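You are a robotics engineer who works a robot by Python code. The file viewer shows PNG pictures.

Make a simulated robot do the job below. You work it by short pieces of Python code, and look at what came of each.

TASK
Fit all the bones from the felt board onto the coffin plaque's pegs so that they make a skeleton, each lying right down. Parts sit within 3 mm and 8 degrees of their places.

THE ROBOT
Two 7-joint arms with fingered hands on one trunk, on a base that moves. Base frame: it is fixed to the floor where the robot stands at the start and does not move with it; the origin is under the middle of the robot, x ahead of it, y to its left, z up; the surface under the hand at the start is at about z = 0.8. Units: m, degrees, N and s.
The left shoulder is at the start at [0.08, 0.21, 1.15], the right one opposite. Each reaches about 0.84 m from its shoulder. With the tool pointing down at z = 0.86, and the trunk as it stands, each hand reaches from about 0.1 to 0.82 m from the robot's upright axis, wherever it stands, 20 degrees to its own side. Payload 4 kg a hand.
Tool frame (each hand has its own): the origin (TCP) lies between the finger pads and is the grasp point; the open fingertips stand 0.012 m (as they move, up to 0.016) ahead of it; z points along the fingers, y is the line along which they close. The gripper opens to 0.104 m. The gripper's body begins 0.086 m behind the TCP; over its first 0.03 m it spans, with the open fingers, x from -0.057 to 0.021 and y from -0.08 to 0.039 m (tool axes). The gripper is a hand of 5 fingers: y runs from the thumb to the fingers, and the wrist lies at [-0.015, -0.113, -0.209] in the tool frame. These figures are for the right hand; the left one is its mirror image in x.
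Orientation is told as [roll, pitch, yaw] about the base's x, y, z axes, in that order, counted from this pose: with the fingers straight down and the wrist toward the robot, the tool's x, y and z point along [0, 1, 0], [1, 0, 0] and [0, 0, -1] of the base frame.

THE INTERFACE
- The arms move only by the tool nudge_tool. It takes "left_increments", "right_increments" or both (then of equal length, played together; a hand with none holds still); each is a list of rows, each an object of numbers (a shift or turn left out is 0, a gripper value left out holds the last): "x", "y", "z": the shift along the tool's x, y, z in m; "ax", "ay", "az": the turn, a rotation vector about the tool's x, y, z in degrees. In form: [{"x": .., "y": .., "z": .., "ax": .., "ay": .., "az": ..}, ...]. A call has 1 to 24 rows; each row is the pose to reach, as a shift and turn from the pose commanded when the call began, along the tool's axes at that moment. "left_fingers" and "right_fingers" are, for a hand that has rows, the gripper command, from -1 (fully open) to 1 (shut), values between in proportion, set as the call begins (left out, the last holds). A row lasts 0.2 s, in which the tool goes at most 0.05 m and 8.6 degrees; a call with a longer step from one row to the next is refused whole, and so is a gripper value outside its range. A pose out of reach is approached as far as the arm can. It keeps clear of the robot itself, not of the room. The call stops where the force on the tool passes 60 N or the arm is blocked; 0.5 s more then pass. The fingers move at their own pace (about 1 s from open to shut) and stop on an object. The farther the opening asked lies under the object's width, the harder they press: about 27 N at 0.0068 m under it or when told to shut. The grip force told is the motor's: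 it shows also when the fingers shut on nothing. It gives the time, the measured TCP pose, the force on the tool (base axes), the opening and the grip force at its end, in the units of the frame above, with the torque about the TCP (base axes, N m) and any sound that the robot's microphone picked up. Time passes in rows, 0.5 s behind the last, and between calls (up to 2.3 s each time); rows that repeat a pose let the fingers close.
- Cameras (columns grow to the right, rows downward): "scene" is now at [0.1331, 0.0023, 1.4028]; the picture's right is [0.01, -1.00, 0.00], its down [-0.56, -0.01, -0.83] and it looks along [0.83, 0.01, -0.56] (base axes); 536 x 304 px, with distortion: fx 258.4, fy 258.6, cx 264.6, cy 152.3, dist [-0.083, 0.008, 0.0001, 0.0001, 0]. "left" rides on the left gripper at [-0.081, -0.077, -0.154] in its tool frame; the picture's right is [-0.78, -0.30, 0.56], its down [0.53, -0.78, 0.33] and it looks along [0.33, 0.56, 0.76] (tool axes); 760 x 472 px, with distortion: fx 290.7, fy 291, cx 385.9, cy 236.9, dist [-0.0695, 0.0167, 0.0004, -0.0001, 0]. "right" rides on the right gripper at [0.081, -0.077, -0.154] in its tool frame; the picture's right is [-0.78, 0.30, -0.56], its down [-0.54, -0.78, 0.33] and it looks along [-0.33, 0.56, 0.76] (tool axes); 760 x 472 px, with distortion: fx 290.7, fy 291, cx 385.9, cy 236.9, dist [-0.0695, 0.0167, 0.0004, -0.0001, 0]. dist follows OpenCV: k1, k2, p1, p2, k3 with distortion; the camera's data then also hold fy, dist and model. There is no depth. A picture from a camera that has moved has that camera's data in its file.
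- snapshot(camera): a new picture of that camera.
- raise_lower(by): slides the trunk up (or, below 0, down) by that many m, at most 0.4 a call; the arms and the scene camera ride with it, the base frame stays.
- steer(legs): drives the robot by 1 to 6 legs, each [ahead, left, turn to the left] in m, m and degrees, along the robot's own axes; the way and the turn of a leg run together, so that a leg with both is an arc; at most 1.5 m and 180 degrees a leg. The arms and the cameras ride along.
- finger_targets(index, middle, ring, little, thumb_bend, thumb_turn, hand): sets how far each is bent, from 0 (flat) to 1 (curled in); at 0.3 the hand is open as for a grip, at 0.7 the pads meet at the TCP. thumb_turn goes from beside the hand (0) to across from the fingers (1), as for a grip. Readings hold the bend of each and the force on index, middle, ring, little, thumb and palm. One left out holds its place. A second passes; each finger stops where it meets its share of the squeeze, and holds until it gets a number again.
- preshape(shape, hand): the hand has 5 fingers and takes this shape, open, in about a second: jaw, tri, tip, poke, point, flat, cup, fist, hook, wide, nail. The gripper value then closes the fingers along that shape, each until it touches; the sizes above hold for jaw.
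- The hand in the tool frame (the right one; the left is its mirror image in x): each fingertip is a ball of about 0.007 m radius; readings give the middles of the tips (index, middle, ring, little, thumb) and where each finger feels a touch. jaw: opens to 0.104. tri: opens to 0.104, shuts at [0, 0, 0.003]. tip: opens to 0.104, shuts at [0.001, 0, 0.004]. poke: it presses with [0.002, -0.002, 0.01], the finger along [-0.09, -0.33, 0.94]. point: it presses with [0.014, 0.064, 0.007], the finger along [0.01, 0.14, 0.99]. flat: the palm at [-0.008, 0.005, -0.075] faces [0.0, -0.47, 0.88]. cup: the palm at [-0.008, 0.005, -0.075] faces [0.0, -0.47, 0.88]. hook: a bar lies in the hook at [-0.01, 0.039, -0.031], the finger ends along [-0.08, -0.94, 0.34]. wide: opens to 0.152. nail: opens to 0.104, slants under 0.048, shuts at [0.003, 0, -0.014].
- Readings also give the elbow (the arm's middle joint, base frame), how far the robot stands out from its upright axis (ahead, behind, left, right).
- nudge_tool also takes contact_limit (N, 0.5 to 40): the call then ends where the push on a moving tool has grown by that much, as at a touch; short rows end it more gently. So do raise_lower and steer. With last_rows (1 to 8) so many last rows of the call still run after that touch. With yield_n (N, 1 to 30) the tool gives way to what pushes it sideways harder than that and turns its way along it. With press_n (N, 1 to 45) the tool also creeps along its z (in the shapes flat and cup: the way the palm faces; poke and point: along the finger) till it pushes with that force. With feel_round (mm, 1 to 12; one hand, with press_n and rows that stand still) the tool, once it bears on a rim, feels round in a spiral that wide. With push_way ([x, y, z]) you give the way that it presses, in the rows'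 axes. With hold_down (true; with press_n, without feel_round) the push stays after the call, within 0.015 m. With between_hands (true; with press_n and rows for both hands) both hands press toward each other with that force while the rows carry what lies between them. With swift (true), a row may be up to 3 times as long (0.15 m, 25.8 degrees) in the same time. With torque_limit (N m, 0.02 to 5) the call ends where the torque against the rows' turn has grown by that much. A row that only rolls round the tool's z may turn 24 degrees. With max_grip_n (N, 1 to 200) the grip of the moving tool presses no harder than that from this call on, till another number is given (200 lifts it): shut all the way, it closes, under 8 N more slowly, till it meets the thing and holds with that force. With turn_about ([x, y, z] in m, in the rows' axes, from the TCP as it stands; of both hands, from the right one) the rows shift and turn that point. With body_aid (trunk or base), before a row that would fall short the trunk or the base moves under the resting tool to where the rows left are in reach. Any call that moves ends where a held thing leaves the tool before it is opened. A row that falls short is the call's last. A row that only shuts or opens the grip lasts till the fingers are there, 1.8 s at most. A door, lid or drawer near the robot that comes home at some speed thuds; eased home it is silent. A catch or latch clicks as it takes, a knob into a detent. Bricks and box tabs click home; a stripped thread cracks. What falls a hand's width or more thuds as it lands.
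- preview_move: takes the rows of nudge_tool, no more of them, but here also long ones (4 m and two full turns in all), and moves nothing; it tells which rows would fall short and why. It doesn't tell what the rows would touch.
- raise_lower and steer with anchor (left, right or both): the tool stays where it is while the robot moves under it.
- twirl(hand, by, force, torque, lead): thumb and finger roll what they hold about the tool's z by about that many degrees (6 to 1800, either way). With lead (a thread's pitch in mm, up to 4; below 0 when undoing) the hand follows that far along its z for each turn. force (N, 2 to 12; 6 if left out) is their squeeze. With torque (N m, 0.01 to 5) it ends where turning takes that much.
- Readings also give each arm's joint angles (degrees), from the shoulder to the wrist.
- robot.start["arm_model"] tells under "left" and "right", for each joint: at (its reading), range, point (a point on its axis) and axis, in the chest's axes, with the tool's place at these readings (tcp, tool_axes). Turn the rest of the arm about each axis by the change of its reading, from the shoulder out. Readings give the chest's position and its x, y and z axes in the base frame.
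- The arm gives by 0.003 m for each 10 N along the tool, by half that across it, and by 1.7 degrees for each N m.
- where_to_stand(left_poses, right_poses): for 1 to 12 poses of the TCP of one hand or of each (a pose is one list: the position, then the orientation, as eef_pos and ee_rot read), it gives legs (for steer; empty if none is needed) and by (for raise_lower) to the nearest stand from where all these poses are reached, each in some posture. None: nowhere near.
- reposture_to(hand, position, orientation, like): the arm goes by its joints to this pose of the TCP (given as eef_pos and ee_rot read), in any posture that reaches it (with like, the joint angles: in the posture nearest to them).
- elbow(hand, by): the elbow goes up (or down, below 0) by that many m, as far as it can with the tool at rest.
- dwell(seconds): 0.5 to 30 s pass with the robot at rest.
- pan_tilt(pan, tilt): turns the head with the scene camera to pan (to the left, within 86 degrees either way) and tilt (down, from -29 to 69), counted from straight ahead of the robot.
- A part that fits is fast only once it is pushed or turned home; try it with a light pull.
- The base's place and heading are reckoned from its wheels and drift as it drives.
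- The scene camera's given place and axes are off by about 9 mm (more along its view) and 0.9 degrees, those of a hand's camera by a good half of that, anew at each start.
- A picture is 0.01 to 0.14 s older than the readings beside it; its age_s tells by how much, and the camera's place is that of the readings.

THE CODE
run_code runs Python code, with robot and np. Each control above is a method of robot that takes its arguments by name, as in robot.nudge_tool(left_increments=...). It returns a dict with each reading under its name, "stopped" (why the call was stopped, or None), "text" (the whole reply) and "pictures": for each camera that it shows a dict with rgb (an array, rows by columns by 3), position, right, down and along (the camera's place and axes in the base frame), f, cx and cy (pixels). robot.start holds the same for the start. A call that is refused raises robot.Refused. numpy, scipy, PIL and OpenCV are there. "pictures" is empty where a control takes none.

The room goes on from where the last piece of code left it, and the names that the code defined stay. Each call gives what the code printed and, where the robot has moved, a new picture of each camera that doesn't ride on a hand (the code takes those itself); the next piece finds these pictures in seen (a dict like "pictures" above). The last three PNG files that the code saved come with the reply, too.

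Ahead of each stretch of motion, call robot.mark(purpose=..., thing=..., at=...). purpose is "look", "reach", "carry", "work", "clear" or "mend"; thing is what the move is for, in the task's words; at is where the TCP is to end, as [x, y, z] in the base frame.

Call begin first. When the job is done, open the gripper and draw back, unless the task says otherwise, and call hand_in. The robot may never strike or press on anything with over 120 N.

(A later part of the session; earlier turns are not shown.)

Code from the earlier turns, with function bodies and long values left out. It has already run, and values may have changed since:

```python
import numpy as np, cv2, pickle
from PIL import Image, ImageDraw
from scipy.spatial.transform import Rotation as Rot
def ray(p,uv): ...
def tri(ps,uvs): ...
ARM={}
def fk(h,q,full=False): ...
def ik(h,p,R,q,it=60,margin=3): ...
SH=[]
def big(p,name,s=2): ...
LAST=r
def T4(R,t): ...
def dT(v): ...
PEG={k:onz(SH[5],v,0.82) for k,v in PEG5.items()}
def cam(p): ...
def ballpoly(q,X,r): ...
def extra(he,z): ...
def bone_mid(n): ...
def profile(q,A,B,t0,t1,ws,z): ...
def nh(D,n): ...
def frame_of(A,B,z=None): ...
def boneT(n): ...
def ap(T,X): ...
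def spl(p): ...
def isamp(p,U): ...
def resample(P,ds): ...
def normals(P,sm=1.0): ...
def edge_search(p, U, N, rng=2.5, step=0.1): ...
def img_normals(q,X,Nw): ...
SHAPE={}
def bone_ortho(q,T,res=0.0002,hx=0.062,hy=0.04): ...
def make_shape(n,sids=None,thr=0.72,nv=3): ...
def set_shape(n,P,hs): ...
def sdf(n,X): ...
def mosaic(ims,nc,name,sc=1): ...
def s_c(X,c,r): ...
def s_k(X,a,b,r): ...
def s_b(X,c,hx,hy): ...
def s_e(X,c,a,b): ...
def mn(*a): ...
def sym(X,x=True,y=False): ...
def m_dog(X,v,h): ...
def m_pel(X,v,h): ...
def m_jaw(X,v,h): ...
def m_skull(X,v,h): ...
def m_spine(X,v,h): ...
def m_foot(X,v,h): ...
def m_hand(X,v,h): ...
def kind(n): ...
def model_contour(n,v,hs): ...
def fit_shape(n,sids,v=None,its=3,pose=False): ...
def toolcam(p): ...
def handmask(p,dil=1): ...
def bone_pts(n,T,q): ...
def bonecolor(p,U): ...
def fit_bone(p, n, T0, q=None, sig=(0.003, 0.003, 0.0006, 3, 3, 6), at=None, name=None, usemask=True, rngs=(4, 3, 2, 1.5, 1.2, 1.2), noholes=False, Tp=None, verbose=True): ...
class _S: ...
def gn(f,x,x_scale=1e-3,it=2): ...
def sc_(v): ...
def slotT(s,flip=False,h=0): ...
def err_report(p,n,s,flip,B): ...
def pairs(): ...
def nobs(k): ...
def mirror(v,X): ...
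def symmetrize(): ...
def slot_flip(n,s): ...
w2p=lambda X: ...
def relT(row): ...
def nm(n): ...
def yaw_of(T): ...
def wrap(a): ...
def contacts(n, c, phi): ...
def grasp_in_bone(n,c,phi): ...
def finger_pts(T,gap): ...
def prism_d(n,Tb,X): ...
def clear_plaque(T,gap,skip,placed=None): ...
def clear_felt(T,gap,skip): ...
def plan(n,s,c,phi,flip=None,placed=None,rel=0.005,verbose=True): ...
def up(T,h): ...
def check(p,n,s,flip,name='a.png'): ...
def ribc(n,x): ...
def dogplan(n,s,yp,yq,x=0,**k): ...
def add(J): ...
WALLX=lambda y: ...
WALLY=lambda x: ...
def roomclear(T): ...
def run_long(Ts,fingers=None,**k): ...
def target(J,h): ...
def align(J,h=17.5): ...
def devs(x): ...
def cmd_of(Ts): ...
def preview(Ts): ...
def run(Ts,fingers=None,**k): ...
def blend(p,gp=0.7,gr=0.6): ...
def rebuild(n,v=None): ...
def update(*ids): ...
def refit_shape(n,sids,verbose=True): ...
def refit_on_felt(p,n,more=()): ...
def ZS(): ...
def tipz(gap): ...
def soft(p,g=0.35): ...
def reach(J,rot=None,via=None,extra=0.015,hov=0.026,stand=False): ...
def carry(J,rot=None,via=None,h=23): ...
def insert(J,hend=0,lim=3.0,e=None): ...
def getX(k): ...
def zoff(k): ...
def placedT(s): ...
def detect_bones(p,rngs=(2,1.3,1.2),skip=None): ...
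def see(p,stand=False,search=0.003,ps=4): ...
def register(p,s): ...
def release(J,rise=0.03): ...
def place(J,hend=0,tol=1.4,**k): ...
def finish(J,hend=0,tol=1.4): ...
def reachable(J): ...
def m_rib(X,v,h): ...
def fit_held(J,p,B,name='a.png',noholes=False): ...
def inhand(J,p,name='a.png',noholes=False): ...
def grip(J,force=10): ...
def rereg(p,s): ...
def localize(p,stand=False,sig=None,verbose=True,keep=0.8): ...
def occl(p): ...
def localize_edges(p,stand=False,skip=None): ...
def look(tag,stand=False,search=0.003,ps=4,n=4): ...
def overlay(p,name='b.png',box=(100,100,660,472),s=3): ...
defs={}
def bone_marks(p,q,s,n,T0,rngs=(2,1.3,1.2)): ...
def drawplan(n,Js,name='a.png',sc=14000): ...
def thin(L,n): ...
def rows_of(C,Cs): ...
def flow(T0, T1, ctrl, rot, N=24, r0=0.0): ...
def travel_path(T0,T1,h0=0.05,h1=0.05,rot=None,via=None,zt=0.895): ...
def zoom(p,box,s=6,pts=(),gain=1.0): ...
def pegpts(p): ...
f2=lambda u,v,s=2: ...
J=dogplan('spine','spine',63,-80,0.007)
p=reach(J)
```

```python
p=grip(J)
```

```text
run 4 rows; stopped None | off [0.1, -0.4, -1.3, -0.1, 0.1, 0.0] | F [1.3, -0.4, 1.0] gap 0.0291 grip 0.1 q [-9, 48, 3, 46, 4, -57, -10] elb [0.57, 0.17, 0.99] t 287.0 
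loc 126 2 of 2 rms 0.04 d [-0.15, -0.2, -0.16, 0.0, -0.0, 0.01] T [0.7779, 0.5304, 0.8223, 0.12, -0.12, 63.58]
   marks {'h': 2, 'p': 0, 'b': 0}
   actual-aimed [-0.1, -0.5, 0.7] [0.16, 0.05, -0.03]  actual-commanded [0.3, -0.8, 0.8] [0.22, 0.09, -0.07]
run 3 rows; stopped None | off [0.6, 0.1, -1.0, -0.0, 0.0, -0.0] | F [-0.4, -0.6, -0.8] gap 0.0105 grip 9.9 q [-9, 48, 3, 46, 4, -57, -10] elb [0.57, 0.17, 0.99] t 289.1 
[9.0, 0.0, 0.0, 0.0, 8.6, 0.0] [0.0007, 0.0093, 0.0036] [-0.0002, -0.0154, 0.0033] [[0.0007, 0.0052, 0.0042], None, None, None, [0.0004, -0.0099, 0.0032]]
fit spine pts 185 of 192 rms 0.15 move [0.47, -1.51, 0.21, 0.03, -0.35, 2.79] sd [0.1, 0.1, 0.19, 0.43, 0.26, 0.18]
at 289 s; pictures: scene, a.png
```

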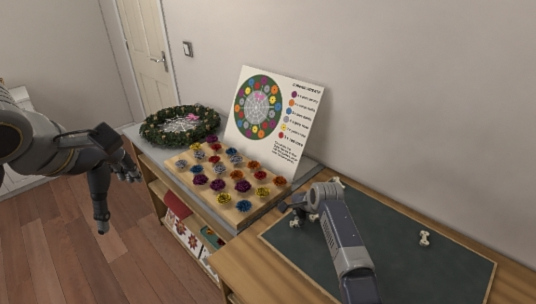

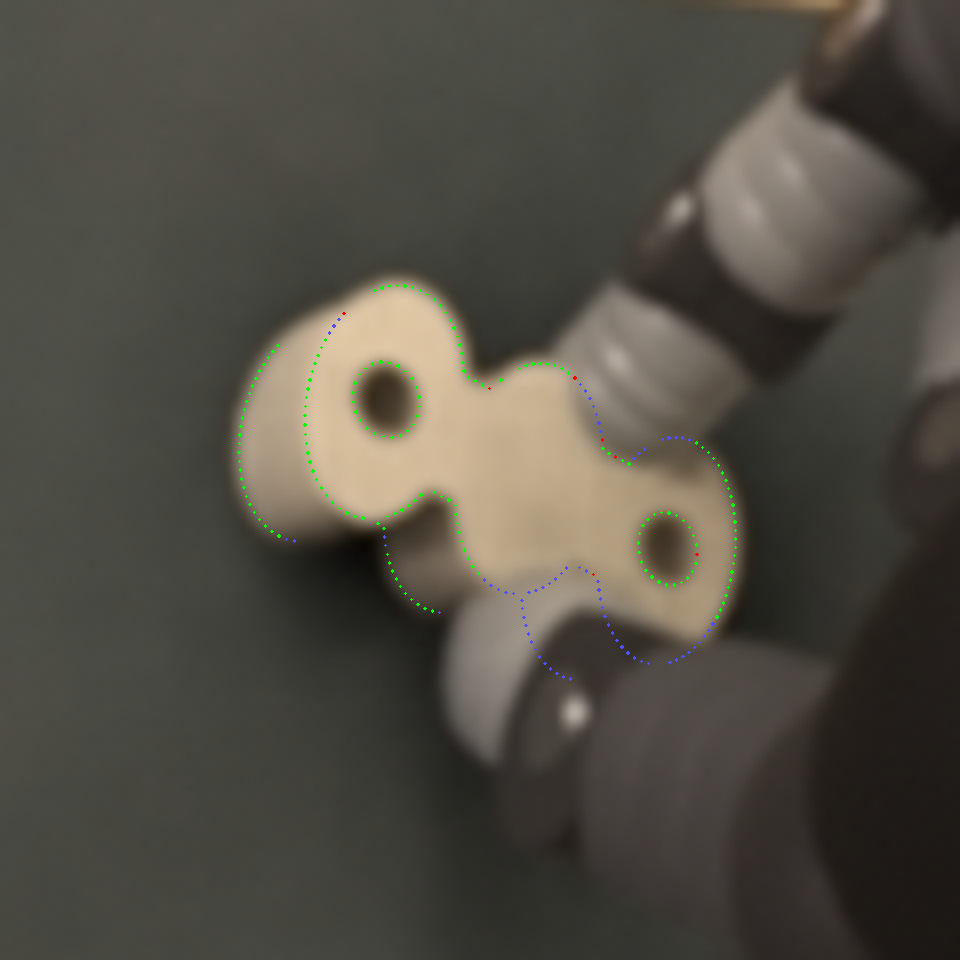

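```python
p=place(J)
```

```text
run 22 rows; stopped None | off [0.5, 0.5, -0.0, 0.1, 0.3, -0.2] | F [-0.6, 0.2, 0.4] gap 0.0093 grip 10.3 q [39, 32, 41, 85, -48, -82, 45] elb [0.6, 0.04, 0.95] t 294.7 
loc 128 25 of 25 rms 0.25 d [-0.06, -1.03, -0.08, -0.06, -0.04, -0.14] T [0.8571, -0.2383, 0.8539, 0.76, -0.1, -81.95]
   marks {'h': 0, 'p': 6, 'b': 19}
   edges 957 of 963 rms 0.18 pegs 4 change [-0.0, -0.0, -0.03] sd [0.04, 0.05, 0.08]
   actual-aimed [0.2, 0.7, 0.2] [0.03, -0.28, 0.34]  actual-commanded [0.2, 0.7, 0.2] [0.03, -0.28, 0.34]
fit spine pts 148 of 162 rms 0.18 move [-0.01, -0.93, 0.18, -2.11, 0.44, 0.94] sd [0.1, 0.11, 0.21, 0.59, 0.35, 0.26]
hole bottoms - pegs (dx,dy,height) [[0.93, -0.04, 23.6], [0.88, 0.71, 23.06]] tilt [-0.7 -2.3]
run 2 rows; stopped None | off [-1.1, 0.5, -1.5, 0.0, -0.0, 0.3] | F [0.5, -0.7, -0.5] gap 0.0097 grip 10.4 q [38, 31, 40, 85, -48, -81, 45] elb [0.59, 0.04, 0.94] t 295.3 
loc 129 24 of 24 rms 0.23 d [0.45, -0.11, 0.23, -0.0, 0.02, -0.05] T [0.8559, -0.2383, 0.8489, -0.24, -2.12, -80.66]
   marks {'h': 0, 'p': 5, 'b': 19}
   edges 956 of 965 rms 0.17 pegs 3 change [-0.0, -0.01, -0.03] sd [0.03, 0.05, 0.1]
   actual-aimed [-0.5, 0.1, 0.7] [0.15, -0.03, -0.25]  actual-commanded [-0.4, 0.3, 0.7] [0.17, -0.18, -0.06]
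fit spine pts 151 of 161 rms 0.17 move [0.05, -1.2, 0.3, -1.06, 0.31, 1.51] sd [0.11, 0.12, 0.21, 0.54, 0.34, 0.25]
hole bottoms - pegs (dx,dy,height) [[-0.64, 0.33, 18.23], [-0.54, 0.18, 18.28]] tilt [-0.1  0.9]
end height 0.2
run 11 rows; stopped None | off [0.3, 0.6, -0.1, -0.2, -0.0, 0.2] | F [-0.7, -0.2, 1.1] gap 0.0101 grip 10.1 q [38, 30, 41, 82, -48, -79, 48] elb [0.58, 0.03, 0.94] t 298.0 
[10.0, 0.1, 0.0, 0.0, 9.7, 0.0]
loc 130 22 of 23 rms 0.23 d [0.69, 0.52, -0.59, 0.02, -0.04, -0.11] T [0.8573, -0.239, 0.831, -0.24, -1.37, -81.15]
   marks {'h': 0, 'p': 3, 'b': 19}
   edges 945 of 952 rms 0.17 pegs 1 change [-0.02, -0.06, -0.0] sd [0.02, 0.05, 0.1]
   actual-aimed [0.8, -0.2, 0.1] [-0.21, 0.0, -0.16]  actual-commanded [0.6, -0.1, 0.5] [-0.13, -0.13, -0.13]
fit spine pts 114 of 117 rms 0.18 move [0.31, -1.31, 0.13, -1.75, 0.55, 2.06] sd [0.12, 0.13, 0.22, 0.49, 0.3, 0.29]
hole bottoms - pegs (dx,dy,height) [[0.51, 0.01, 0.22], [0.62, -0.16, 0.12]] tilt [-0.1 -0.5]
pinch middle off by -1.1
run 5 rows; stopped None | off [-0.1, -0.1, -0.9, -0.1, 0.1, 0.1] | F [0.8, 0.3, 0.0] gap 0.0226 grip 0.1 q [39, 32, 40, 86, -49, -83, 44] elb [0.6, 0.04, 0.95] t 300.3 
loc 131 24 of 24 rms 0.22 d [-0.46, -0.05, 0.26, -0.05, 0.02, -0.06] T [0.8568, -0.2383, 0.8617, -0.12, -1.45, -81.13]
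   marks {'h': 0, 'p': 5, 'b': 19}
   edges 988 of 994 rms 0.18 pegs 4 change [0.02, 0.01, -0.08] sd [0.04, 0.05, 0.08]
   actual-aimed [-0.3, 0.6, 0.8] [-0.11, -0.07, -0.04]  actual-commanded [-0.1, 0.6, 1.1] [-0.13, -0.15, -0.08]
fit spine pts 159 of 166 rms 0.12 move [-0.6, -0.06, 0.78, 0.15, 0.57, -0.07] sd [0.18, 0.18, 0.43, 0.44, 0.38, 0.22]
hole bottoms - pegs (dx,dy,height) [[0.66, 0.14, 0.92], [0.73, 0.19, 0.64]] tilt [-0.6  0. ]
at 300 s; pictures: scene, b.png, a.png
```

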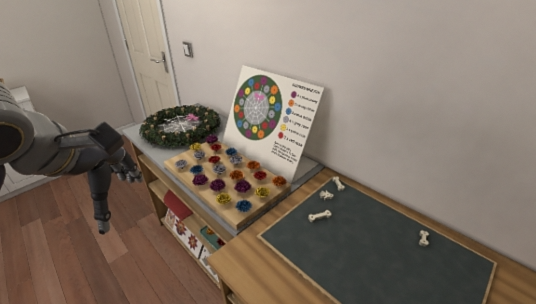

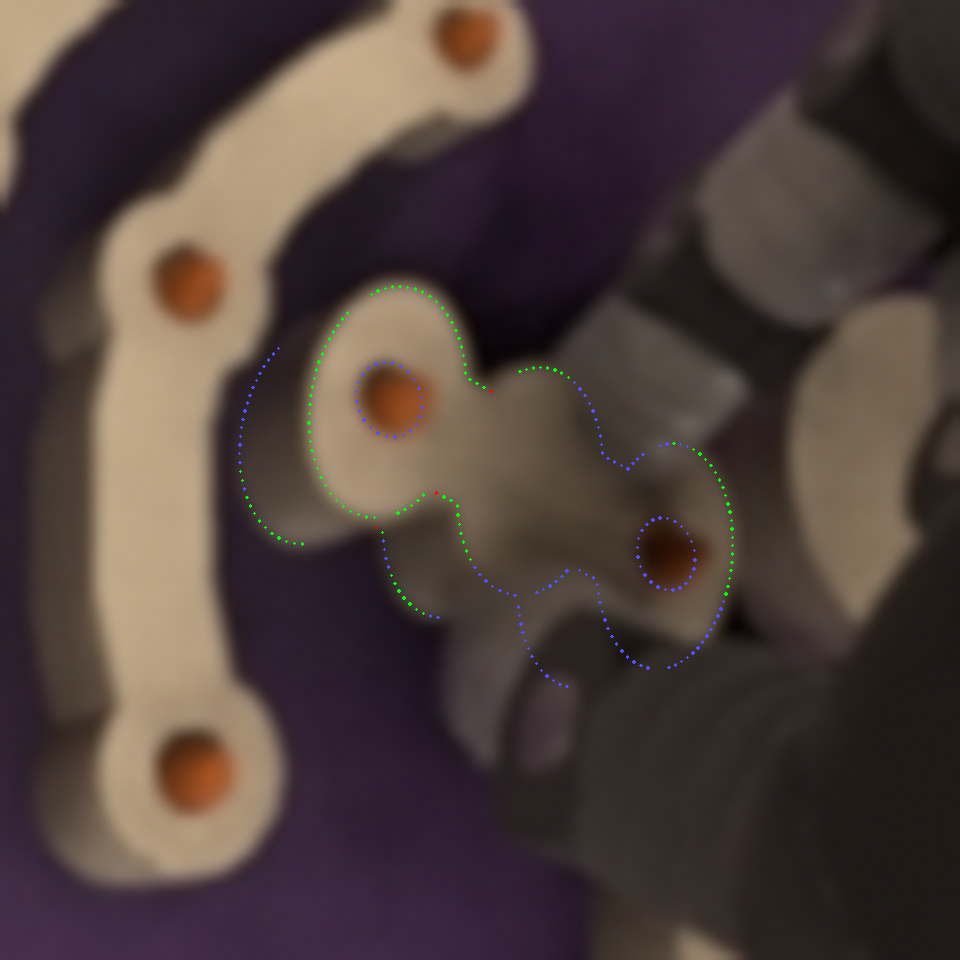

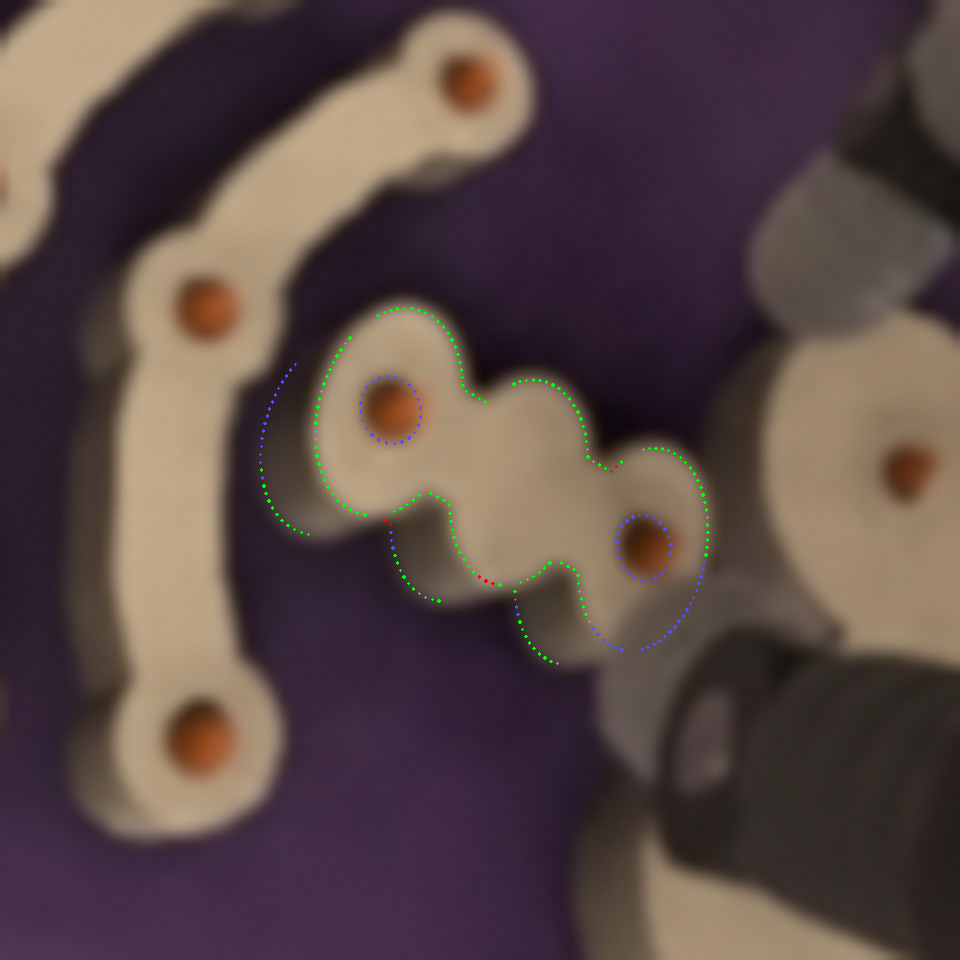

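```python
J=dogplan('femB','femL',65,-85); reachable(J)
p=reach(J); print(FITINFO[1].sum(),len(FITINFO[0])); big(p,'b.png')
```

```text
femB -> femL w 13.0 contact angles [0.0, -0.0] pick [0.852 0.499] 65 place [ 0.755 -0.226] -85 felt (64.9, 'handB') plaque (25.8, 'femR') hmin 0 com off [ 0.7 -0.6]
    femB room 0.196 | every row is in reach
run 21 rows; stopped None | off [0.9, 0.8, -0.4, 0.2, -0.0, -0.0] | F [0.8, 0.0, -1.0] gap 0.0275 grip 0.0 q [-2, 55, 6, 39, 9, -59, -24] elb [0.6, 0.18, 1.02] t 305.5 
loc 132 1 of 1 rms 0.03 d [-0.76, 0.05, -0.26, -0.0, -0.0, 0.0] T [0.8518, 0.5003, 0.8484, 0.07, 0.16, 65.48]
   marks {'h': 1, 'p': 0, 'b': 0}
   actual-aimed [-0.2, 1.2, 0.4] [-0.12, 0.13, -0.01]  actual-commanded [-0.2, 1.2, 0.4] [-0.12, 0.13, -0.01]
shape femB [0.83, 4.47, 7.72, 6.49] hole r 2.84 shift [-0.02, 0.01] 0.02
fit femB pts 291 of 298 rms 0.13 move [-0.21, -0.18, 0.46, -0.23, 0.25, 0.08] sd [0.11, 0.11, 0.28, 0.31, 0.2, 0.1]
291 423
at 306 s; pictures: scene, a.png, b.png
```

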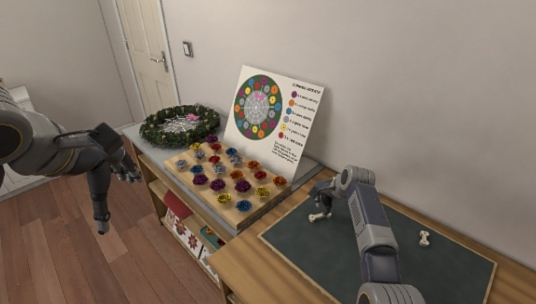

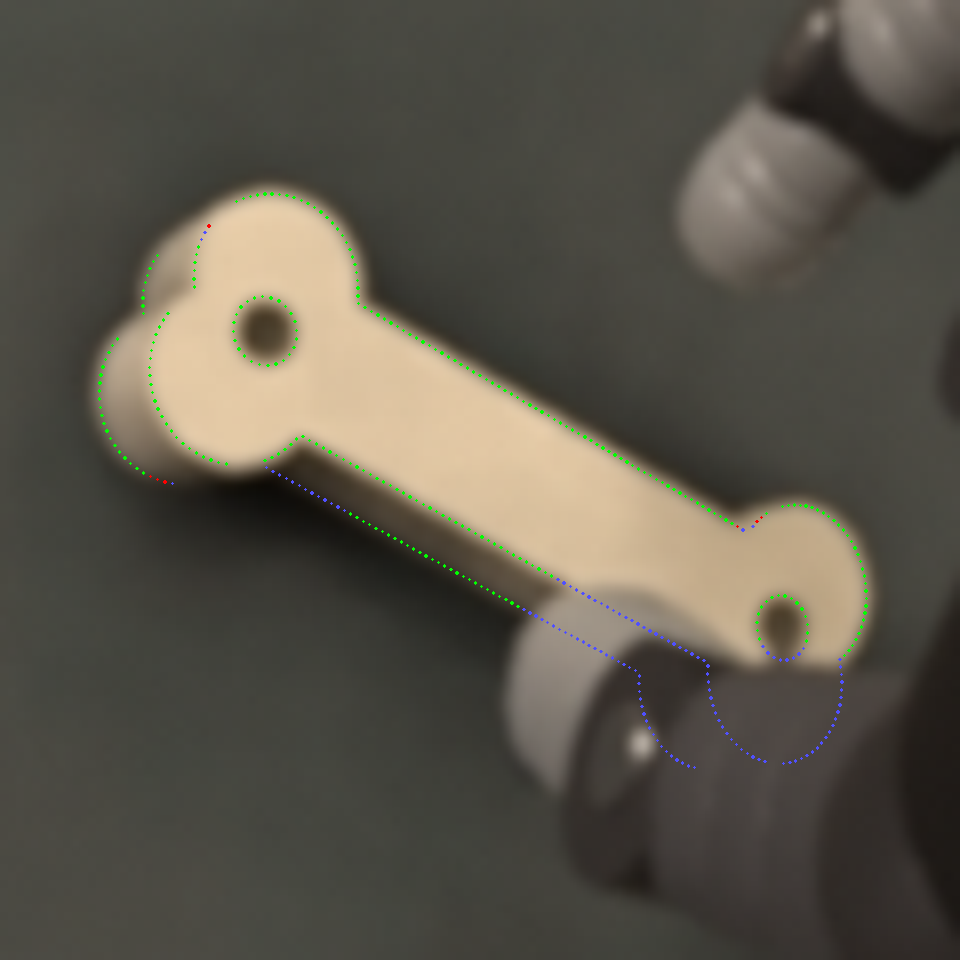

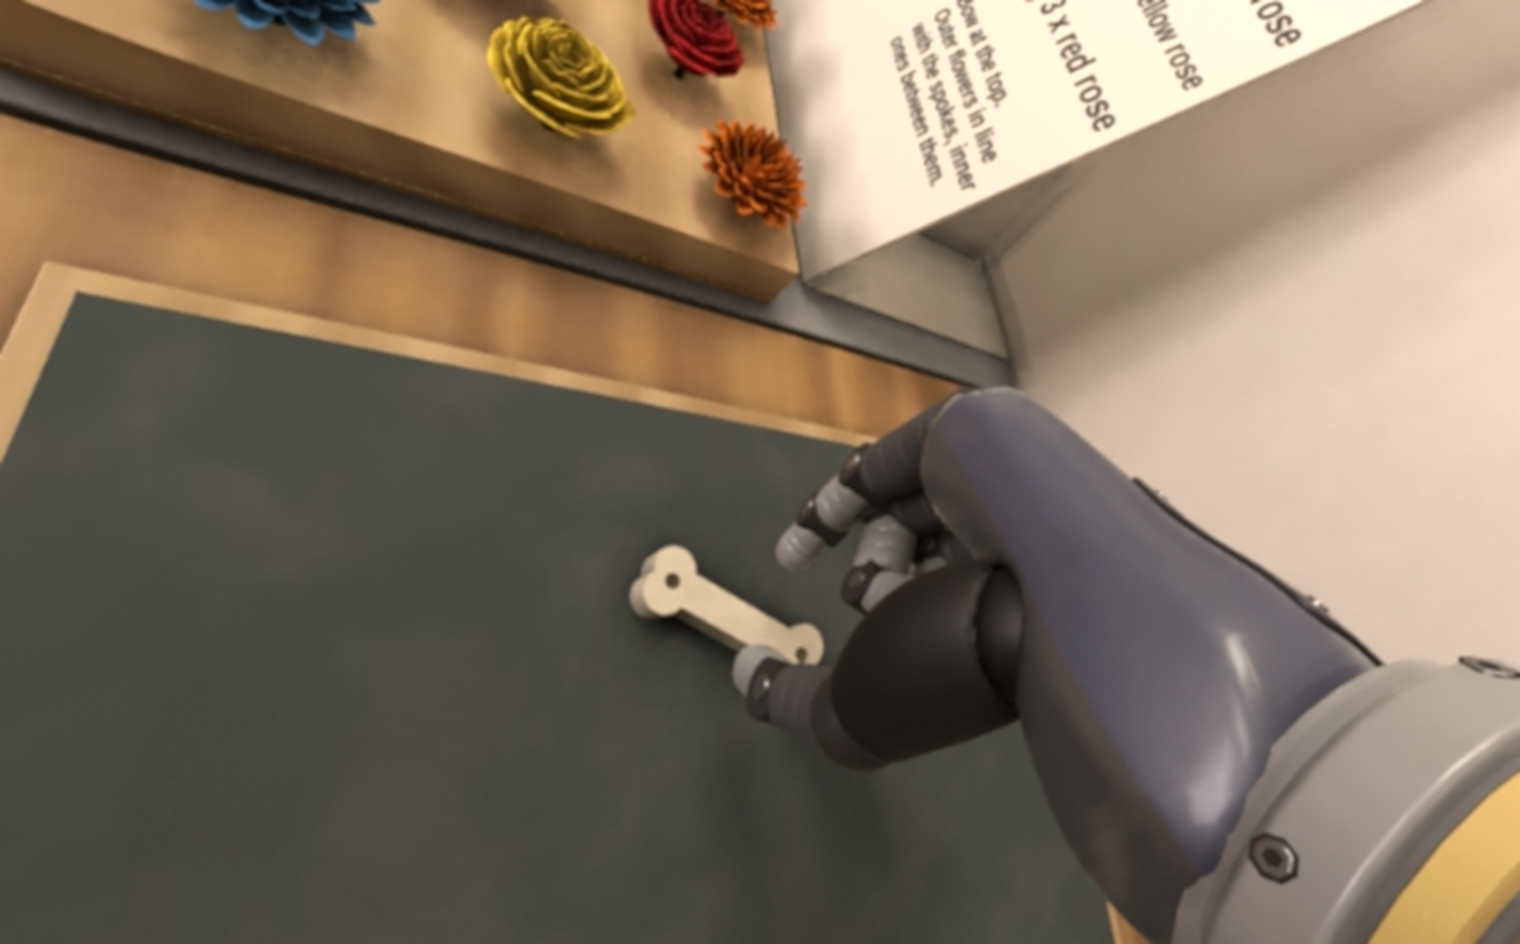

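```python
p=grip(J); assert FITINFO[1].sum()>120 and LAST['right_finger forces'][0]>5
Image.open('a.png').save('c.png')
p=place(J)
```

```text
run 4 rows; stopped None | off [-0.1, 0.7, -0.6, 0.3, 0.1, 0.1] | F [0.1, -0.5, 0.9] gap 0.0275 grip 0.0 q [-2, 54, 7, 35, 10, -55, -25] elb [0.6, 0.18, 1.02] t 306.6 
loc 133 1 of 1 rms 0.00 d [-0.02, -0.03, 0.01, 0.0, -0.0, -0.0] T [0.8518, 0.4999, 0.8222, 0.2, 0.19, 65.42]
   marks {'h': 1, 'p': 0, 'b': 0}
   actual-aimed [-0.3, 0.7, 0.6] [-0.09, 0.26, -0.18]  actual-commanded [-0.3, 1.0, 0.7] [-0.14, 0.32, -0.19]
run 3 rows; stopped None | off [-0.4, 0.0, -0.0, 0.2, -0.1, -0.0] | F [0.4, 0.3, 0.3] gap 0.0084 grip 9.7 q [-2, 54, 7, 35, 10, -55, -25] elb [0.6, 0.18, 1.02] t 308.5 
[10.0, 0.1, 0.0, 0.1, 10.1, 0.0] [0.0021, 0.0093, 0.0038] [0.0001, -0.0139, 0.0033] [[0.002, 0.0042, 0.0033], None, None, None, [0.0004, -0.0094, 0.0033]]
fit femB pts 201 of 209 rms 0.16 move [-0.78, -0.79, 0.21, -0.86, 0.65, 5.24] sd [0.09, 0.1, 0.21, 0.39, 0.28, 0.12]
run 24 rows; stopped None | off [-0.7, 1.1, 0.5, 0.1, 0.0, -0.2] | F [-0.5, -0.2, -0.9] gap 0.0069 grip 10.3 q [33, 17, 43, 103, -44, -93, 50] elb [0.52, 0.03, 0.92] t 314.6 
loc 135 28 of 28 rms 0.20 d [0.45, -0.11, 0.16, -0.0, 0.07, -0.07] T [0.7546, -0.2283, 0.8537, -0.31, -0.6, -90.58]
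   marks {'h': 0, 'p': 5, 'b': 23}
   edges 1240 of 1249 rms 0.17 pegs 5 change [-0.02, 0.0, 0.04] sd [0.03, 0.05, 0.1]
   actual-aimed [-0.3, -0.8, -0.0] [0.11, -0.13, 0.27]  actual-commanded [-0.3, -0.8, -0.0] [0.11, -0.13, 0.27]
fit femB pts 225 of 232 rms 0.17 move [-1.47, -0.96, 0.38, -1.78, 1.46, 2.47] sd [0.09, 0.09, 0.19, 0.36, 0.24, 0.11]
hole bottoms - pegs (dx,dy,height) [[0.6, -1.75, 23.68], [0.49, 0.8, 22.68]] tilt [-0.9 -1. ]
run 2 rows; stopped None | off [-0.1, -0.0, -0.5, -0.1, -0.3, 0.3] | F [0.5, -0.5, 0.5] gap 0.0069 grip 10.3 q [32, 15, 43, 103, -44, -91, 50] elb [0.51, 0.03, 0.92] t 315.3 
loc 136 28 of 28 rms 0.18 d [-0.19, 0.77, -0.3, 0.02, 0.07, -0.07] T [0.7543, -0.2282, 0.8485, -1.39, -1.67, -88.37]
   marks {'h': 0, 'p': 5, 'b': 23}
   edges 1252 of 1258 rms 0.17 pegs 5 change [-0.01, -0.0, 0.05] sd [0.03, 0.05, 0.09]
   actual-aimed [-0.1, -0.6, 0.4] [-0.04, 0.14, -0.3]  actual-commanded [-0.2, -0.9, 0.4] [0.02, 0.07, -0.16]
fit femB pts 224 of 232 rms 0.17 move [-1.41, -0.9, 0.25, -1.43, 1.45, 2.42] sd [0.09, 0.09, 0.19, 0.34, 0.26, 0.11]
hole bottoms - pegs (dx,dy,height) [[-0.15, -0.94, 17.65], [-0.15, -0.58, 17.82]] tilt [0.1 0.4]
end height 0.2
run 12 rows; stopped None | off [0.1, -0.3, -1.4, -0.0, 0.1, -0.2] | F [-0.2, 0.2, 0.8] gap 0.0058 grip 10.4 q [32, 13, 43, 101, -42, -89, 52] elb [0.5, 0.03, 0.92] t 317.9 
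[9.0, 0.0, 0.0, 0.0, 9.5, 0.0]
loc 137 27 of 27 rms 0.19 d [0.32, 0.47, -0.42, 0.01, 0.03, -0.0] T [0.7554, -0.2274, 0.8316, -1.04, -1.29, -87.85]
   marks {'h': 0, 'p': 5, 'b': 22}
   edges 1232 of 1239 rms 0.18 pegs 5 change [-0.0, -0.0, 0.03] sd [0.02, 0.04, 0.08]
   actual-aimed [1.0, 0.2, 0.7] [-0.02, -0.18, 0.17]  actual-commanded [0.9, -0.3, 0.8] [0.01, -0.17, 0.15]
fit femB pts 184 of 192 rms 0.13 move [-0.99, -0.94, 0.3, -1.72, 2.38, 1.59] sd [0.1, 0.09, 0.19, 0.32, 0.26, 0.11]
hole bottoms - pegs (dx,dy,height) [[0.74, -0.08, 1.5], [0.73, 0.58, 0.35]] tilt [-1.1 -0.3]
pinch middle off by -1.7
run 5 rows; stopped None | off [-0.2, 1.6, -0.0, -0.0, 0.0, -0.1] | F [0.0, -0.5, 0.9] gap 0.0215 grip 0.0 q [33, 17, 42, 104, -44, -93, 47] elb [0.52, 0.03, 0.92] t 320.1 
loc 138 28 of 28 rms 0.18 d [-0.03, -0.34, 0.41, -0.07, 0.07, -0.01] T [0.7547, -0.2279, 0.8613, -1.06, -1.32, -87.87]
   marks {'h': 0, 'p': 5, 'b': 23}
   edges 1286 of 1290 rms 0.17 pegs 5 change [-0.02, 0.0, 0.01] sd [0.04, 0.05, 0.1]
   actual-aimed [-0.4, -0.4, -0.1] [-0.01, -0.07, 0.06]  actual-commanded [-0.1, -0.6, 0.3] [0.0, -0.13, 0.11]
fit femB pts 252 of 255 rms 0.10 move [-0.4, -0.42, 1.05, -0.14, 0.36, 0.0] sd [0.13, 0.13, 0.31, 0.3, 0.24, 0.11]
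hole bottoms - pegs (dx,dy,height) [[0.42, 0.49, 1.24], [0.45, 0.49, 0.87]] tilt [-0.3 -0.2]
at 320 s; pictures: scene, c.png, b.png, a.png
```

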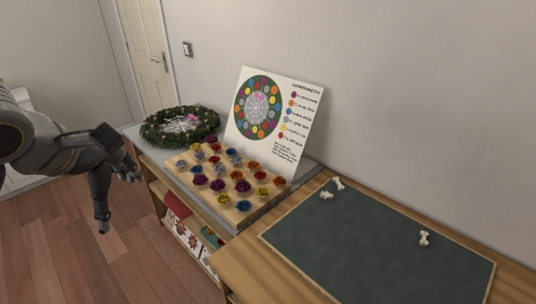

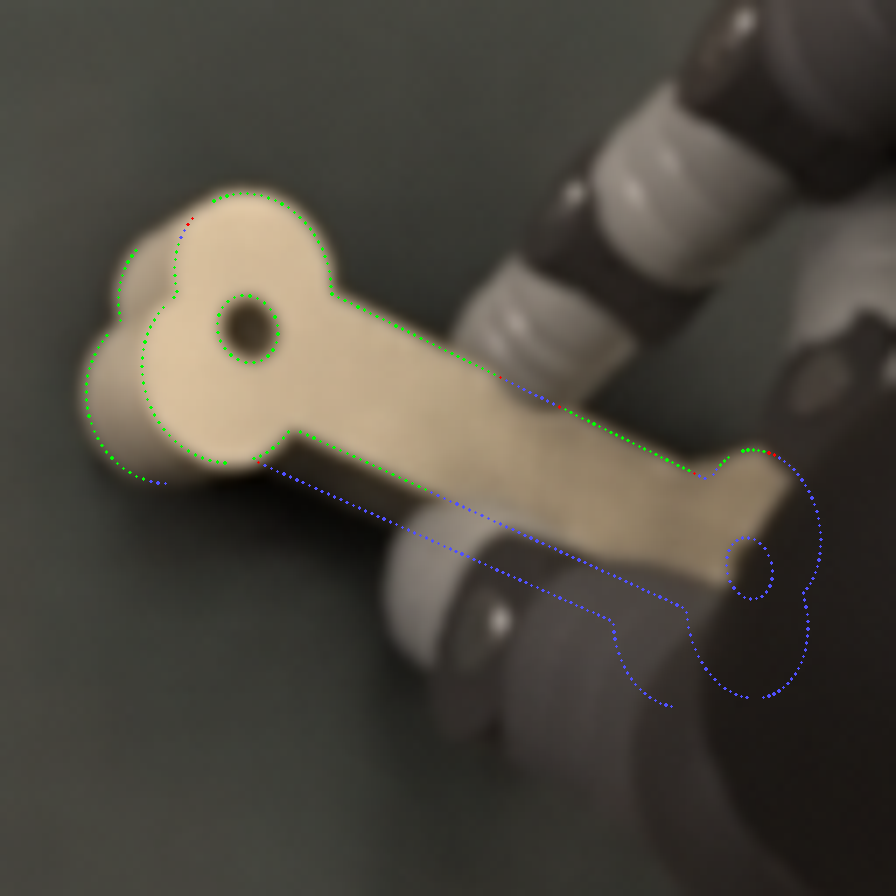

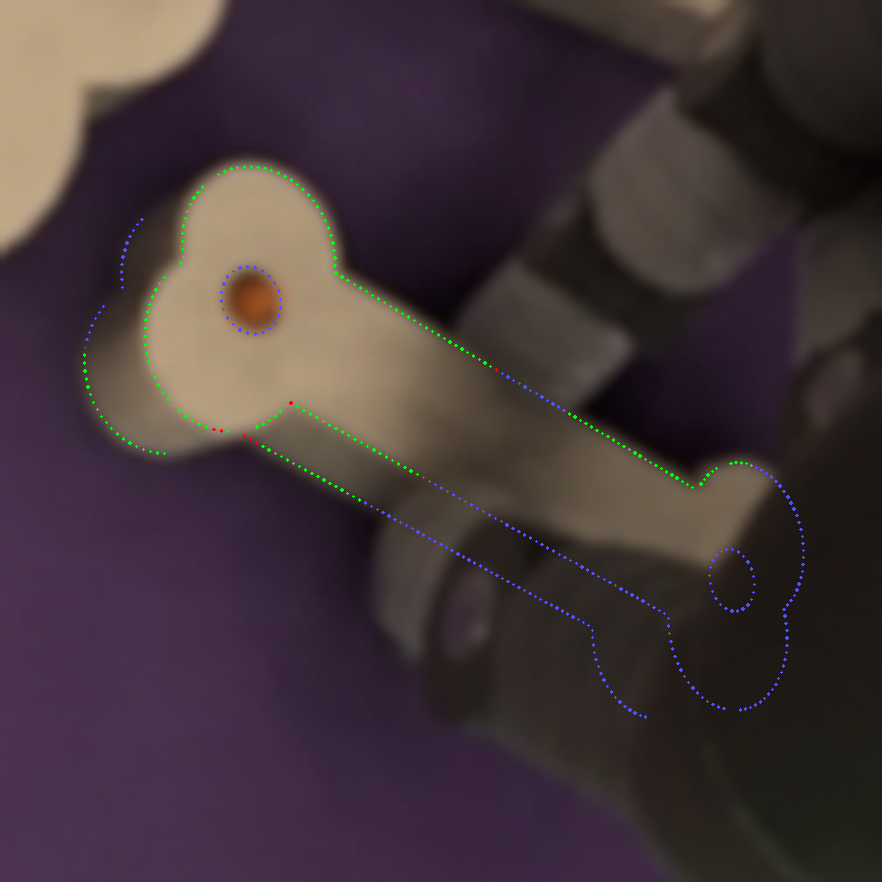

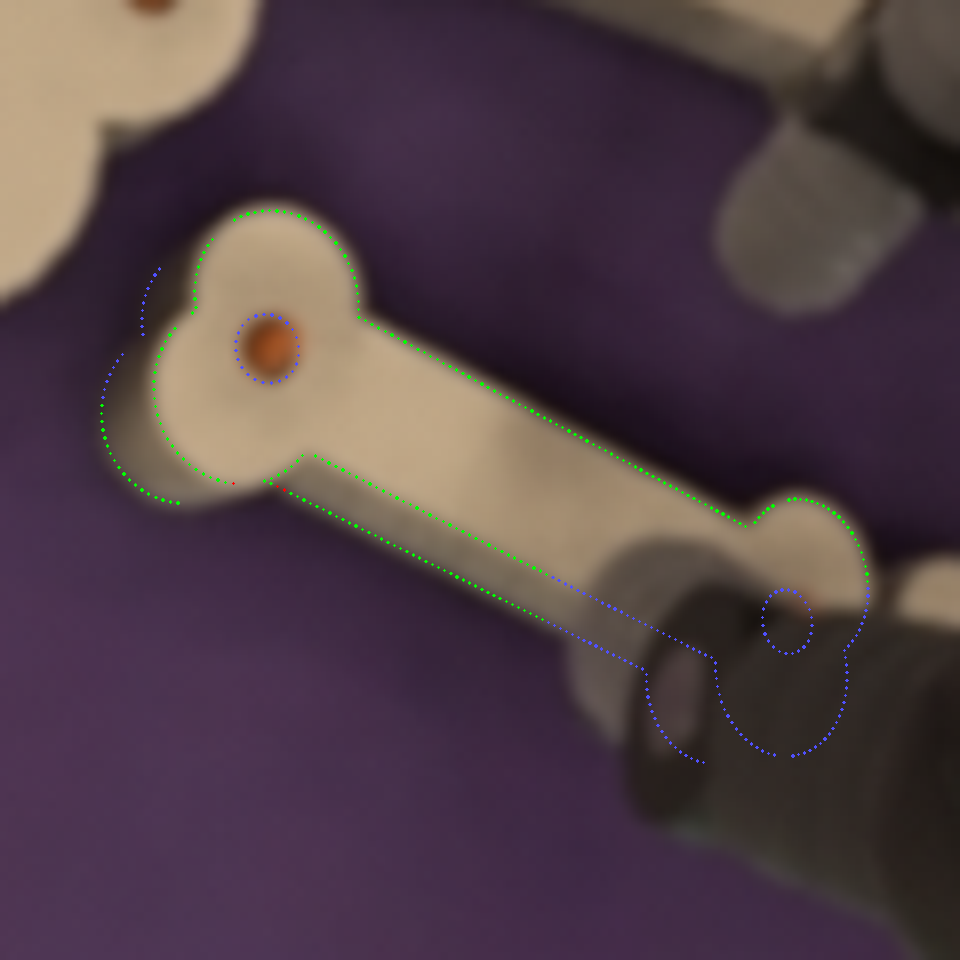

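```python
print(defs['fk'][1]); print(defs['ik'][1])
Q={i:cam(SH[i]) for i in (89,96,103,111,125,132)}
print('poster foot',tri([Q[125],Q[132],Q[96],Q[89],Q[103]],[f2(908,350),f2(808,281),f2(850,137),f2(716,55),f2(1090,381)]))
L={103:[(1140,377),(1519,333)],111:[(1320,589),(1519,588)],125:[(1050,297),(1519,121)],132:[(920,231),(1420,1)],96:[(915,94),(1055,1)]}
Ns=[];bs=[]
for i,(a,b) in L.items():
    n=np.cross(ray(Q[i],f2(*a)),ray(Q[i],f2(*b))); n/=np.linalg.norm(n); Ns.append(n); bs.append(n@Q[i]['position'])
Ns=np.array(Ns);bs=np.array(bs)
for z in (0.82,0.9,0.975,1.05,1.1):
    s=np.linalg.lstsq(Ns[:,:2],bs-Ns[:,2]*z,rcond=None)[0]; print(z,np.round(s,4),np.round((Ns[:,:2]@s+Ns[:,2]*z-bs)*1000,1))
# red flower dot on the poster, as a check
print('red dot',tri([Q[103],Q[111],Q[125]],[f2(1297,270),f2(1335,411),f2(1115,75)]))
print('stand back foot',tri([Q[125],Q[132],Q[96],Q[89]],[f2(1062,404),f2(1005,358),f2(988,190),f2(905,128)]))
print('table far corner',tri([Q[132],Q[96],Q[89]],[f2(1015,397),f2(1000,218),f2(921,163)]))
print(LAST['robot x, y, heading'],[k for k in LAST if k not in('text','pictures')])
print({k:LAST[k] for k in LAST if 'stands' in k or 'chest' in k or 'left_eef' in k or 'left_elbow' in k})
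```

```text
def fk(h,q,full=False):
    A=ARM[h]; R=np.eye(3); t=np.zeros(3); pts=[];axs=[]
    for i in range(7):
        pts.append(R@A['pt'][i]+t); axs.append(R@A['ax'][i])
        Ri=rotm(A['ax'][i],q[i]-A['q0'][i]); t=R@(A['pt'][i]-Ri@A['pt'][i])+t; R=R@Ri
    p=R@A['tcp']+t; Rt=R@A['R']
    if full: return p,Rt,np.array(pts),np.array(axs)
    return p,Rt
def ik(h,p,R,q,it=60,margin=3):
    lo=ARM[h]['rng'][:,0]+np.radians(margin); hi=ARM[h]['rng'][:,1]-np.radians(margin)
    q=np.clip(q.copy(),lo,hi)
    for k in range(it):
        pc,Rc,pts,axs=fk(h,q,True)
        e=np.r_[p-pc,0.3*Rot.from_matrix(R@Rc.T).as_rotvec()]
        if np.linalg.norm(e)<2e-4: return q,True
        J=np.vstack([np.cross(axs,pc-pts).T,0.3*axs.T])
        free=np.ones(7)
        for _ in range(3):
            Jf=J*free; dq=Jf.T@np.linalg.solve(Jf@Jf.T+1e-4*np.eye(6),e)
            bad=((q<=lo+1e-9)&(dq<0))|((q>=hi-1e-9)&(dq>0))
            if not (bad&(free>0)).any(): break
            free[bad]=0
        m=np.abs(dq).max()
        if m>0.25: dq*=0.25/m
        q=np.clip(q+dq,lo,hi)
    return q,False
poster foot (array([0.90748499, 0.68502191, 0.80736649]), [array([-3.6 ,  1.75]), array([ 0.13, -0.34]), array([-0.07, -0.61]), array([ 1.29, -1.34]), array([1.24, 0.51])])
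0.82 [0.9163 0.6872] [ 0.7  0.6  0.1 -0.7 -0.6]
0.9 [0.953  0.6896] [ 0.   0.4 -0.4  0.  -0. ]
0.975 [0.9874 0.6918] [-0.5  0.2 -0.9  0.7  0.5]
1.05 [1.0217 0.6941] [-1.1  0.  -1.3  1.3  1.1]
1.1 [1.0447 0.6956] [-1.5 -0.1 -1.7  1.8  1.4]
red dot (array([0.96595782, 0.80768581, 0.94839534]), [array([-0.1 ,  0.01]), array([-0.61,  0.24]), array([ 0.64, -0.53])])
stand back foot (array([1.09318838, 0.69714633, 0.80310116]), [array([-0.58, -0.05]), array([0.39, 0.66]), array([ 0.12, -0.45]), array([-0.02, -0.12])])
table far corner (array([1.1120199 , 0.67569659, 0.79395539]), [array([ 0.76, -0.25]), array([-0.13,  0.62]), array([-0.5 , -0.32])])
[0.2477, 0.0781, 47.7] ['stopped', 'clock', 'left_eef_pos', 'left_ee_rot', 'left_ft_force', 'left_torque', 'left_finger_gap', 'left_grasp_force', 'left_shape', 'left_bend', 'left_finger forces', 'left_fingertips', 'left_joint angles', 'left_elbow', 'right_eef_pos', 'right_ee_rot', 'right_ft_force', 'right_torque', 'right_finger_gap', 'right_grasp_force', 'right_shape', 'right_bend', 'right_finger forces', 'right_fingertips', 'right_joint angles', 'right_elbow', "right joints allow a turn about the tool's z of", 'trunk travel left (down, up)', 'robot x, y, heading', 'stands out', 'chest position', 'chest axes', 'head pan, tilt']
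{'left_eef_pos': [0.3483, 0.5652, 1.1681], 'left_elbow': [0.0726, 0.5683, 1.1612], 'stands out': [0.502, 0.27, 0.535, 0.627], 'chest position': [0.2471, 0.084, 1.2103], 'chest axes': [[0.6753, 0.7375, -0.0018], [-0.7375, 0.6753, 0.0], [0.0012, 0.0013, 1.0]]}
at 320 s; pictures: none, as the robot has not moved
```

```python
print(np.array(LAST['right_fingertips']),LAST['right_bend'],LAST['trunk travel left (down, up)'])
CH0=T4(np.array(LAST['chest axes']).T,LAST['chest position'])
def chestT(dx,dy,dz=0,dh=0):
    R=Rot.from_euler('z',dh,degrees=True).as_matrix(); return T4(R@CH0[:3,:3],CH0[:3,3]+[dx,dy,dz])
qn=np.radians(LAST['right_joint angles']); pc,Rc=fk('right',qn); print(ap(CH0,pc),LAST['right_eef_pos'])
def lean(J,deg):
    K=dict(J); A=dT([0,0,0.0038,0,0,0]); D=A@dT([0,0,0,0,np.radians(deg),0])@np.linalg.inv(A)
    K['G']=J['G']@D; K['Tp']=J['Tp']@D; K['Tq']=J['Tq']@D; K['lean']=deg; return K
seeds=[np.radians(s) for s in ([33,17,42,104,-44,-93,47],[-2,55,6,39,9,-59,-24],[84,39,-15,67,-24,-87,61],[-3,-34,104,100,70,-93,-65],[51,28,-51,93,49,-83,-43],[0,50,0,50,-40,-70,70],[90,40,-20,60,70,-70,-100])]
def feas(T,C):
    X=np.linalg.inv(C)@T; best=None
    for s in seeds:
        q,ok=ik('right',X[:3,3],X[:3,:3],s,margin=4)
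        if ok:
            d=np.degrees(q); rng=np.degrees(ARM['right']['rng']); m=np.minimum(d-rng[:,0],rng[:,1]-d).min()
            if best is None or m>best[0]: best=(m,d)
    return -1 if best is None else round(best[0])
Jf=dogplan('foreB','foreL',-69,-76); Jh=plan('handB','handL',(-0.005,0),-90); Ju=dogplan('humB','humL',-32,-100)
for nme,J0,ls in (('fore',Jf,(0,10,15)),('hand',Jh,(0,-10,10)),('hum',Ju,(0,10,15,20))):
    for l in ls:
        K=lean(J0,l); w=ap(K['Tp'],np.array([-0.015,-0.113,-0.209]))
        print(nme,l,'wrist',np.round(w,3),[(dy,feas(K['Tp'],chestT(-0.053*dy,dy)),feas(K['Tq'],chestT(-0.053*dy,dy))) for dy in (0,0.1,0.15,0.2,0.25,0.3,0.35,0.4)])
```

```text
[[-0.0002  0.0181  0.0043]
 [-0.0072 -0.0032 -0.0466]
 [-0.0252 -0.0075 -0.0558]
 [-0.0361 -0.0074 -0.0621]
 [ 0.0007 -0.0188  0.003 ]] [0.61, 0.93, 0.95, 0.96, 0.62, 1.0] [-0.586, 0.254]
[ 0.75399744 -0.22975162  0.86172409] [0.755, -0.2291, 0.8614]
foreB -> foreL w 8.8 contact angles [-0.0, 0.0] pick [1.015 0.218] -69 place [ 0.848 -0.147] -76 felt (99, '') plaque (0.1, 'rim') hmin 1 com off [ 0.7 -0.6]
handB -> handL w 14.0 contact angles [-12.2, -15.5] pick [0.955 0.532] 31 place [ 0.81  -0.157] 106 felt (25.6, 'humB') plaque (-1.0, 'rim') hmin 2 com off [16.  -0.6]
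humB -> humL w 10.8 contact angles [0.0, -0.0] pick [1.035 0.555] -32 place [ 0.913 -0.144] -99 felt (45.3, 'handB') plaque (6.5, 'rib1') hmin 0 com off [ 0.7 -0.6]
fore 0 wrist [0.96  0.318 1.031] [(0, -1, 37), (0.1, 18, 39), (0.15, 28, 44), (0.2, 34, 49), (0.25, 37, 45), (0.3, 37, 36), (0.35, 36, 26), (0.4, 32, -1)]
fore 10 wrist [0.926 0.305 1.025] [(0, 11, 39), (0.1, 37, 44), (0.15, 44, 49), (0.2, 48, 53), (0.25, 45, 46), (0.3, 48, 37), (0.35, 49, 26), (0.4, 45, 13)]
fore 15 wrist [0.909 0.298 1.02 ] [(0, 23, 41), (0.1, 44, 47), (0.15, 50, 51), (0.2, 54, 55), (0.25, 48, 46), (0.3, 52, 37), (0.35, 54, 26), (0.4, 50, 13)]
hand 0 wrist [0.866 0.462 1.031] [(0, -1, 7), (0.1, 20, 5), (0.15, 37, -1), (0.2, 47, -1), (0.25, 55, -1), (0.3, 55, -1), (0.35, 53, -1), (0.4, 49, -1)]
hand -10 wrist [0.847 0.494 1.03 ] [(0, -1, 10), (0.1, 14, 4), (0.15, 34, 7), (0.2, 47, -1), (0.25, 56, -1), (0.3, 58, -1), (0.35, 56, -1), (0.4, 51, -1)]
hand 10 wrist [0.885 0.43  1.025] [(0, -1, 4), (0.1, 23, 5), (0.15, 37, -1), (0.2, 46, -1), (0.25, 53, -1), (0.3, 56, -1), (0.35, 53, -1), (0.4, 47, -1)]
hum 0 wrist [0.931 0.602 1.031] [(0, -1, 35), (0.1, -1, 32), (0.15, -1, 37), (0.2, -1, 37), (0.25, -1, 23), (0.3, -1, -1), (0.35, 18, -1), (0.4, 30, -1)]
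hum 10 wrist [0.911 0.571 1.025] [(0, -1, 41), (0.1, -1, 39), (0.15, -1, 44), (0.2, -1, 49), (0.25, -1, 40), (0.3, 24, 25), (0.35, 35, -1), (0.4, 42, -1)]
hum 15 wrist [0.902 0.556 1.019] [(0, -1, 45), (0.1, -1, 42), (0.15, -1, 48), (0.2, -1, 53), (0.25, 17, 46), (0.3, 32, 33), (0.35, 41, 10), (0.4, 47, -1)]
hum 20 wrist [0.893 0.541 1.013] [(0, -1, 56), (0.1, -1, 46), (0.15, -1, 51), (0.2, -1, 56), (0.25, 26, 48), (0.3, 37, 39), (0.35, 45, 20), (0.4, 51, -1)]
at 320 s; pictures: none, as the robot has not moved
```

```python
print(SHAPE['handB'].keys(),SHAPE['handA'].get('par'),SHAPE['handB'].get('par'))
res=[]
for phi in range(-150,-115,3):
    u=np.array([np.cos(np.radians(phi)),np.sin(np.radians(phi))]); nn=np.array([-u[1],u[0]])
    for o in np.arange(-0.004,0.0041,0.0005):
        c=np.array([0.006,0])+o*nn; cc,w,an=contacts('handB',c,phi)
        if abs(an[0])<14 and abs(an[1])<10 and w<0.036: res.append((phi,round(o*1000,1),round(w*1000,1),an,c))
for r_ in res: print(r_[:4])
Jh=plan('handB','handL',res[len(res)//2][4],res[len(res)//2][0]); drawplan('handB',[Jh],sc=11000)
for l in (0,-10,10):
    K=lean(Jh,l); print(l,[(dy,feas(K['Tp'],chestT(-0.053*dy,dy)),feas(K['Tq'],chestT(-0.053*dy,dy))) for dy in (0,0.1,0.15,0.2,0.25,0.28,0.3,0.35)])
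```

```text
dict_keys(['P', 'N', 'holes', 'sd', 'com', 'area']) None None
(-129, np.float64(1.5), np.float64(29.3), [7.6, -3.2])
(-126, np.float64(3.0), np.float64(28.8), [9.7, -5.6])
(-120, np.float64(-2.0), np.float64(31.7), [7.7, -2.7])
(-120, np.float64(-1.5), np.float64(31.8), [1.2, 0.1])
(-120, np.float64(-1.0), np.float64(31.8), [-2.5, 3.2])
(-120, np.float64(-0.5), np.float64(31.7), [-0.8, 6.9])
(-117, np.float64(-2.0), np.float64(31.6), [-5.4, -8.5])
(-117, np.float64(-1.5), np.float64(31.8), [-4.1, -5.5])
(-117, np.float64(-1.0), np.float64(31.8), [-2.1, -2.6])
(-117, np.float64(-0.5), np.float64(31.8), [-0.3, 0.1])
(-117, np.float64(0.0), np.float64(31.8), [0.4, 2.9])
(-117, np.float64(0.5), np.float64(31.8), [1.1, 6.0])
(-117, np.float64(1.0), np.float64(31.7), [2.8, 9.6])
handB -> handL w 31.6 contact angles [-5.4, -8.5] pick [0.944 0.539] 4 place [ 0.801 -0.166] 79 felt (22.9, 'humB') plaque (-1.2, 'rim') hmin 3 com off [6.5 2.8]
0 [(0, -1, 14), (0.1, 8, 5), (0.15, 32, 6), (0.2, 46, -1), (0.25, 54, -1), (0.28, 54, -1), (0.3, 54, -1), (0.35, 55, -1)]
-10 [(0, -1, 18), (0.1, -1, 9), (0.15, 16, 5), (0.2, 36, 5), (0.25, 48, -1), (0.28, 51, -1), (0.3, 51, -1), (0.35, 53, -1)]
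10 [(0, -1, 10), (0.1, 26, 6), (0.15, 41, -1), (0.2, 52, -1), (0.25, 57, -1), (0.28, 57, -1), (0.3, 56, -1), (0.35, 56, -1)]
at 320 s; pictures: a.png
```

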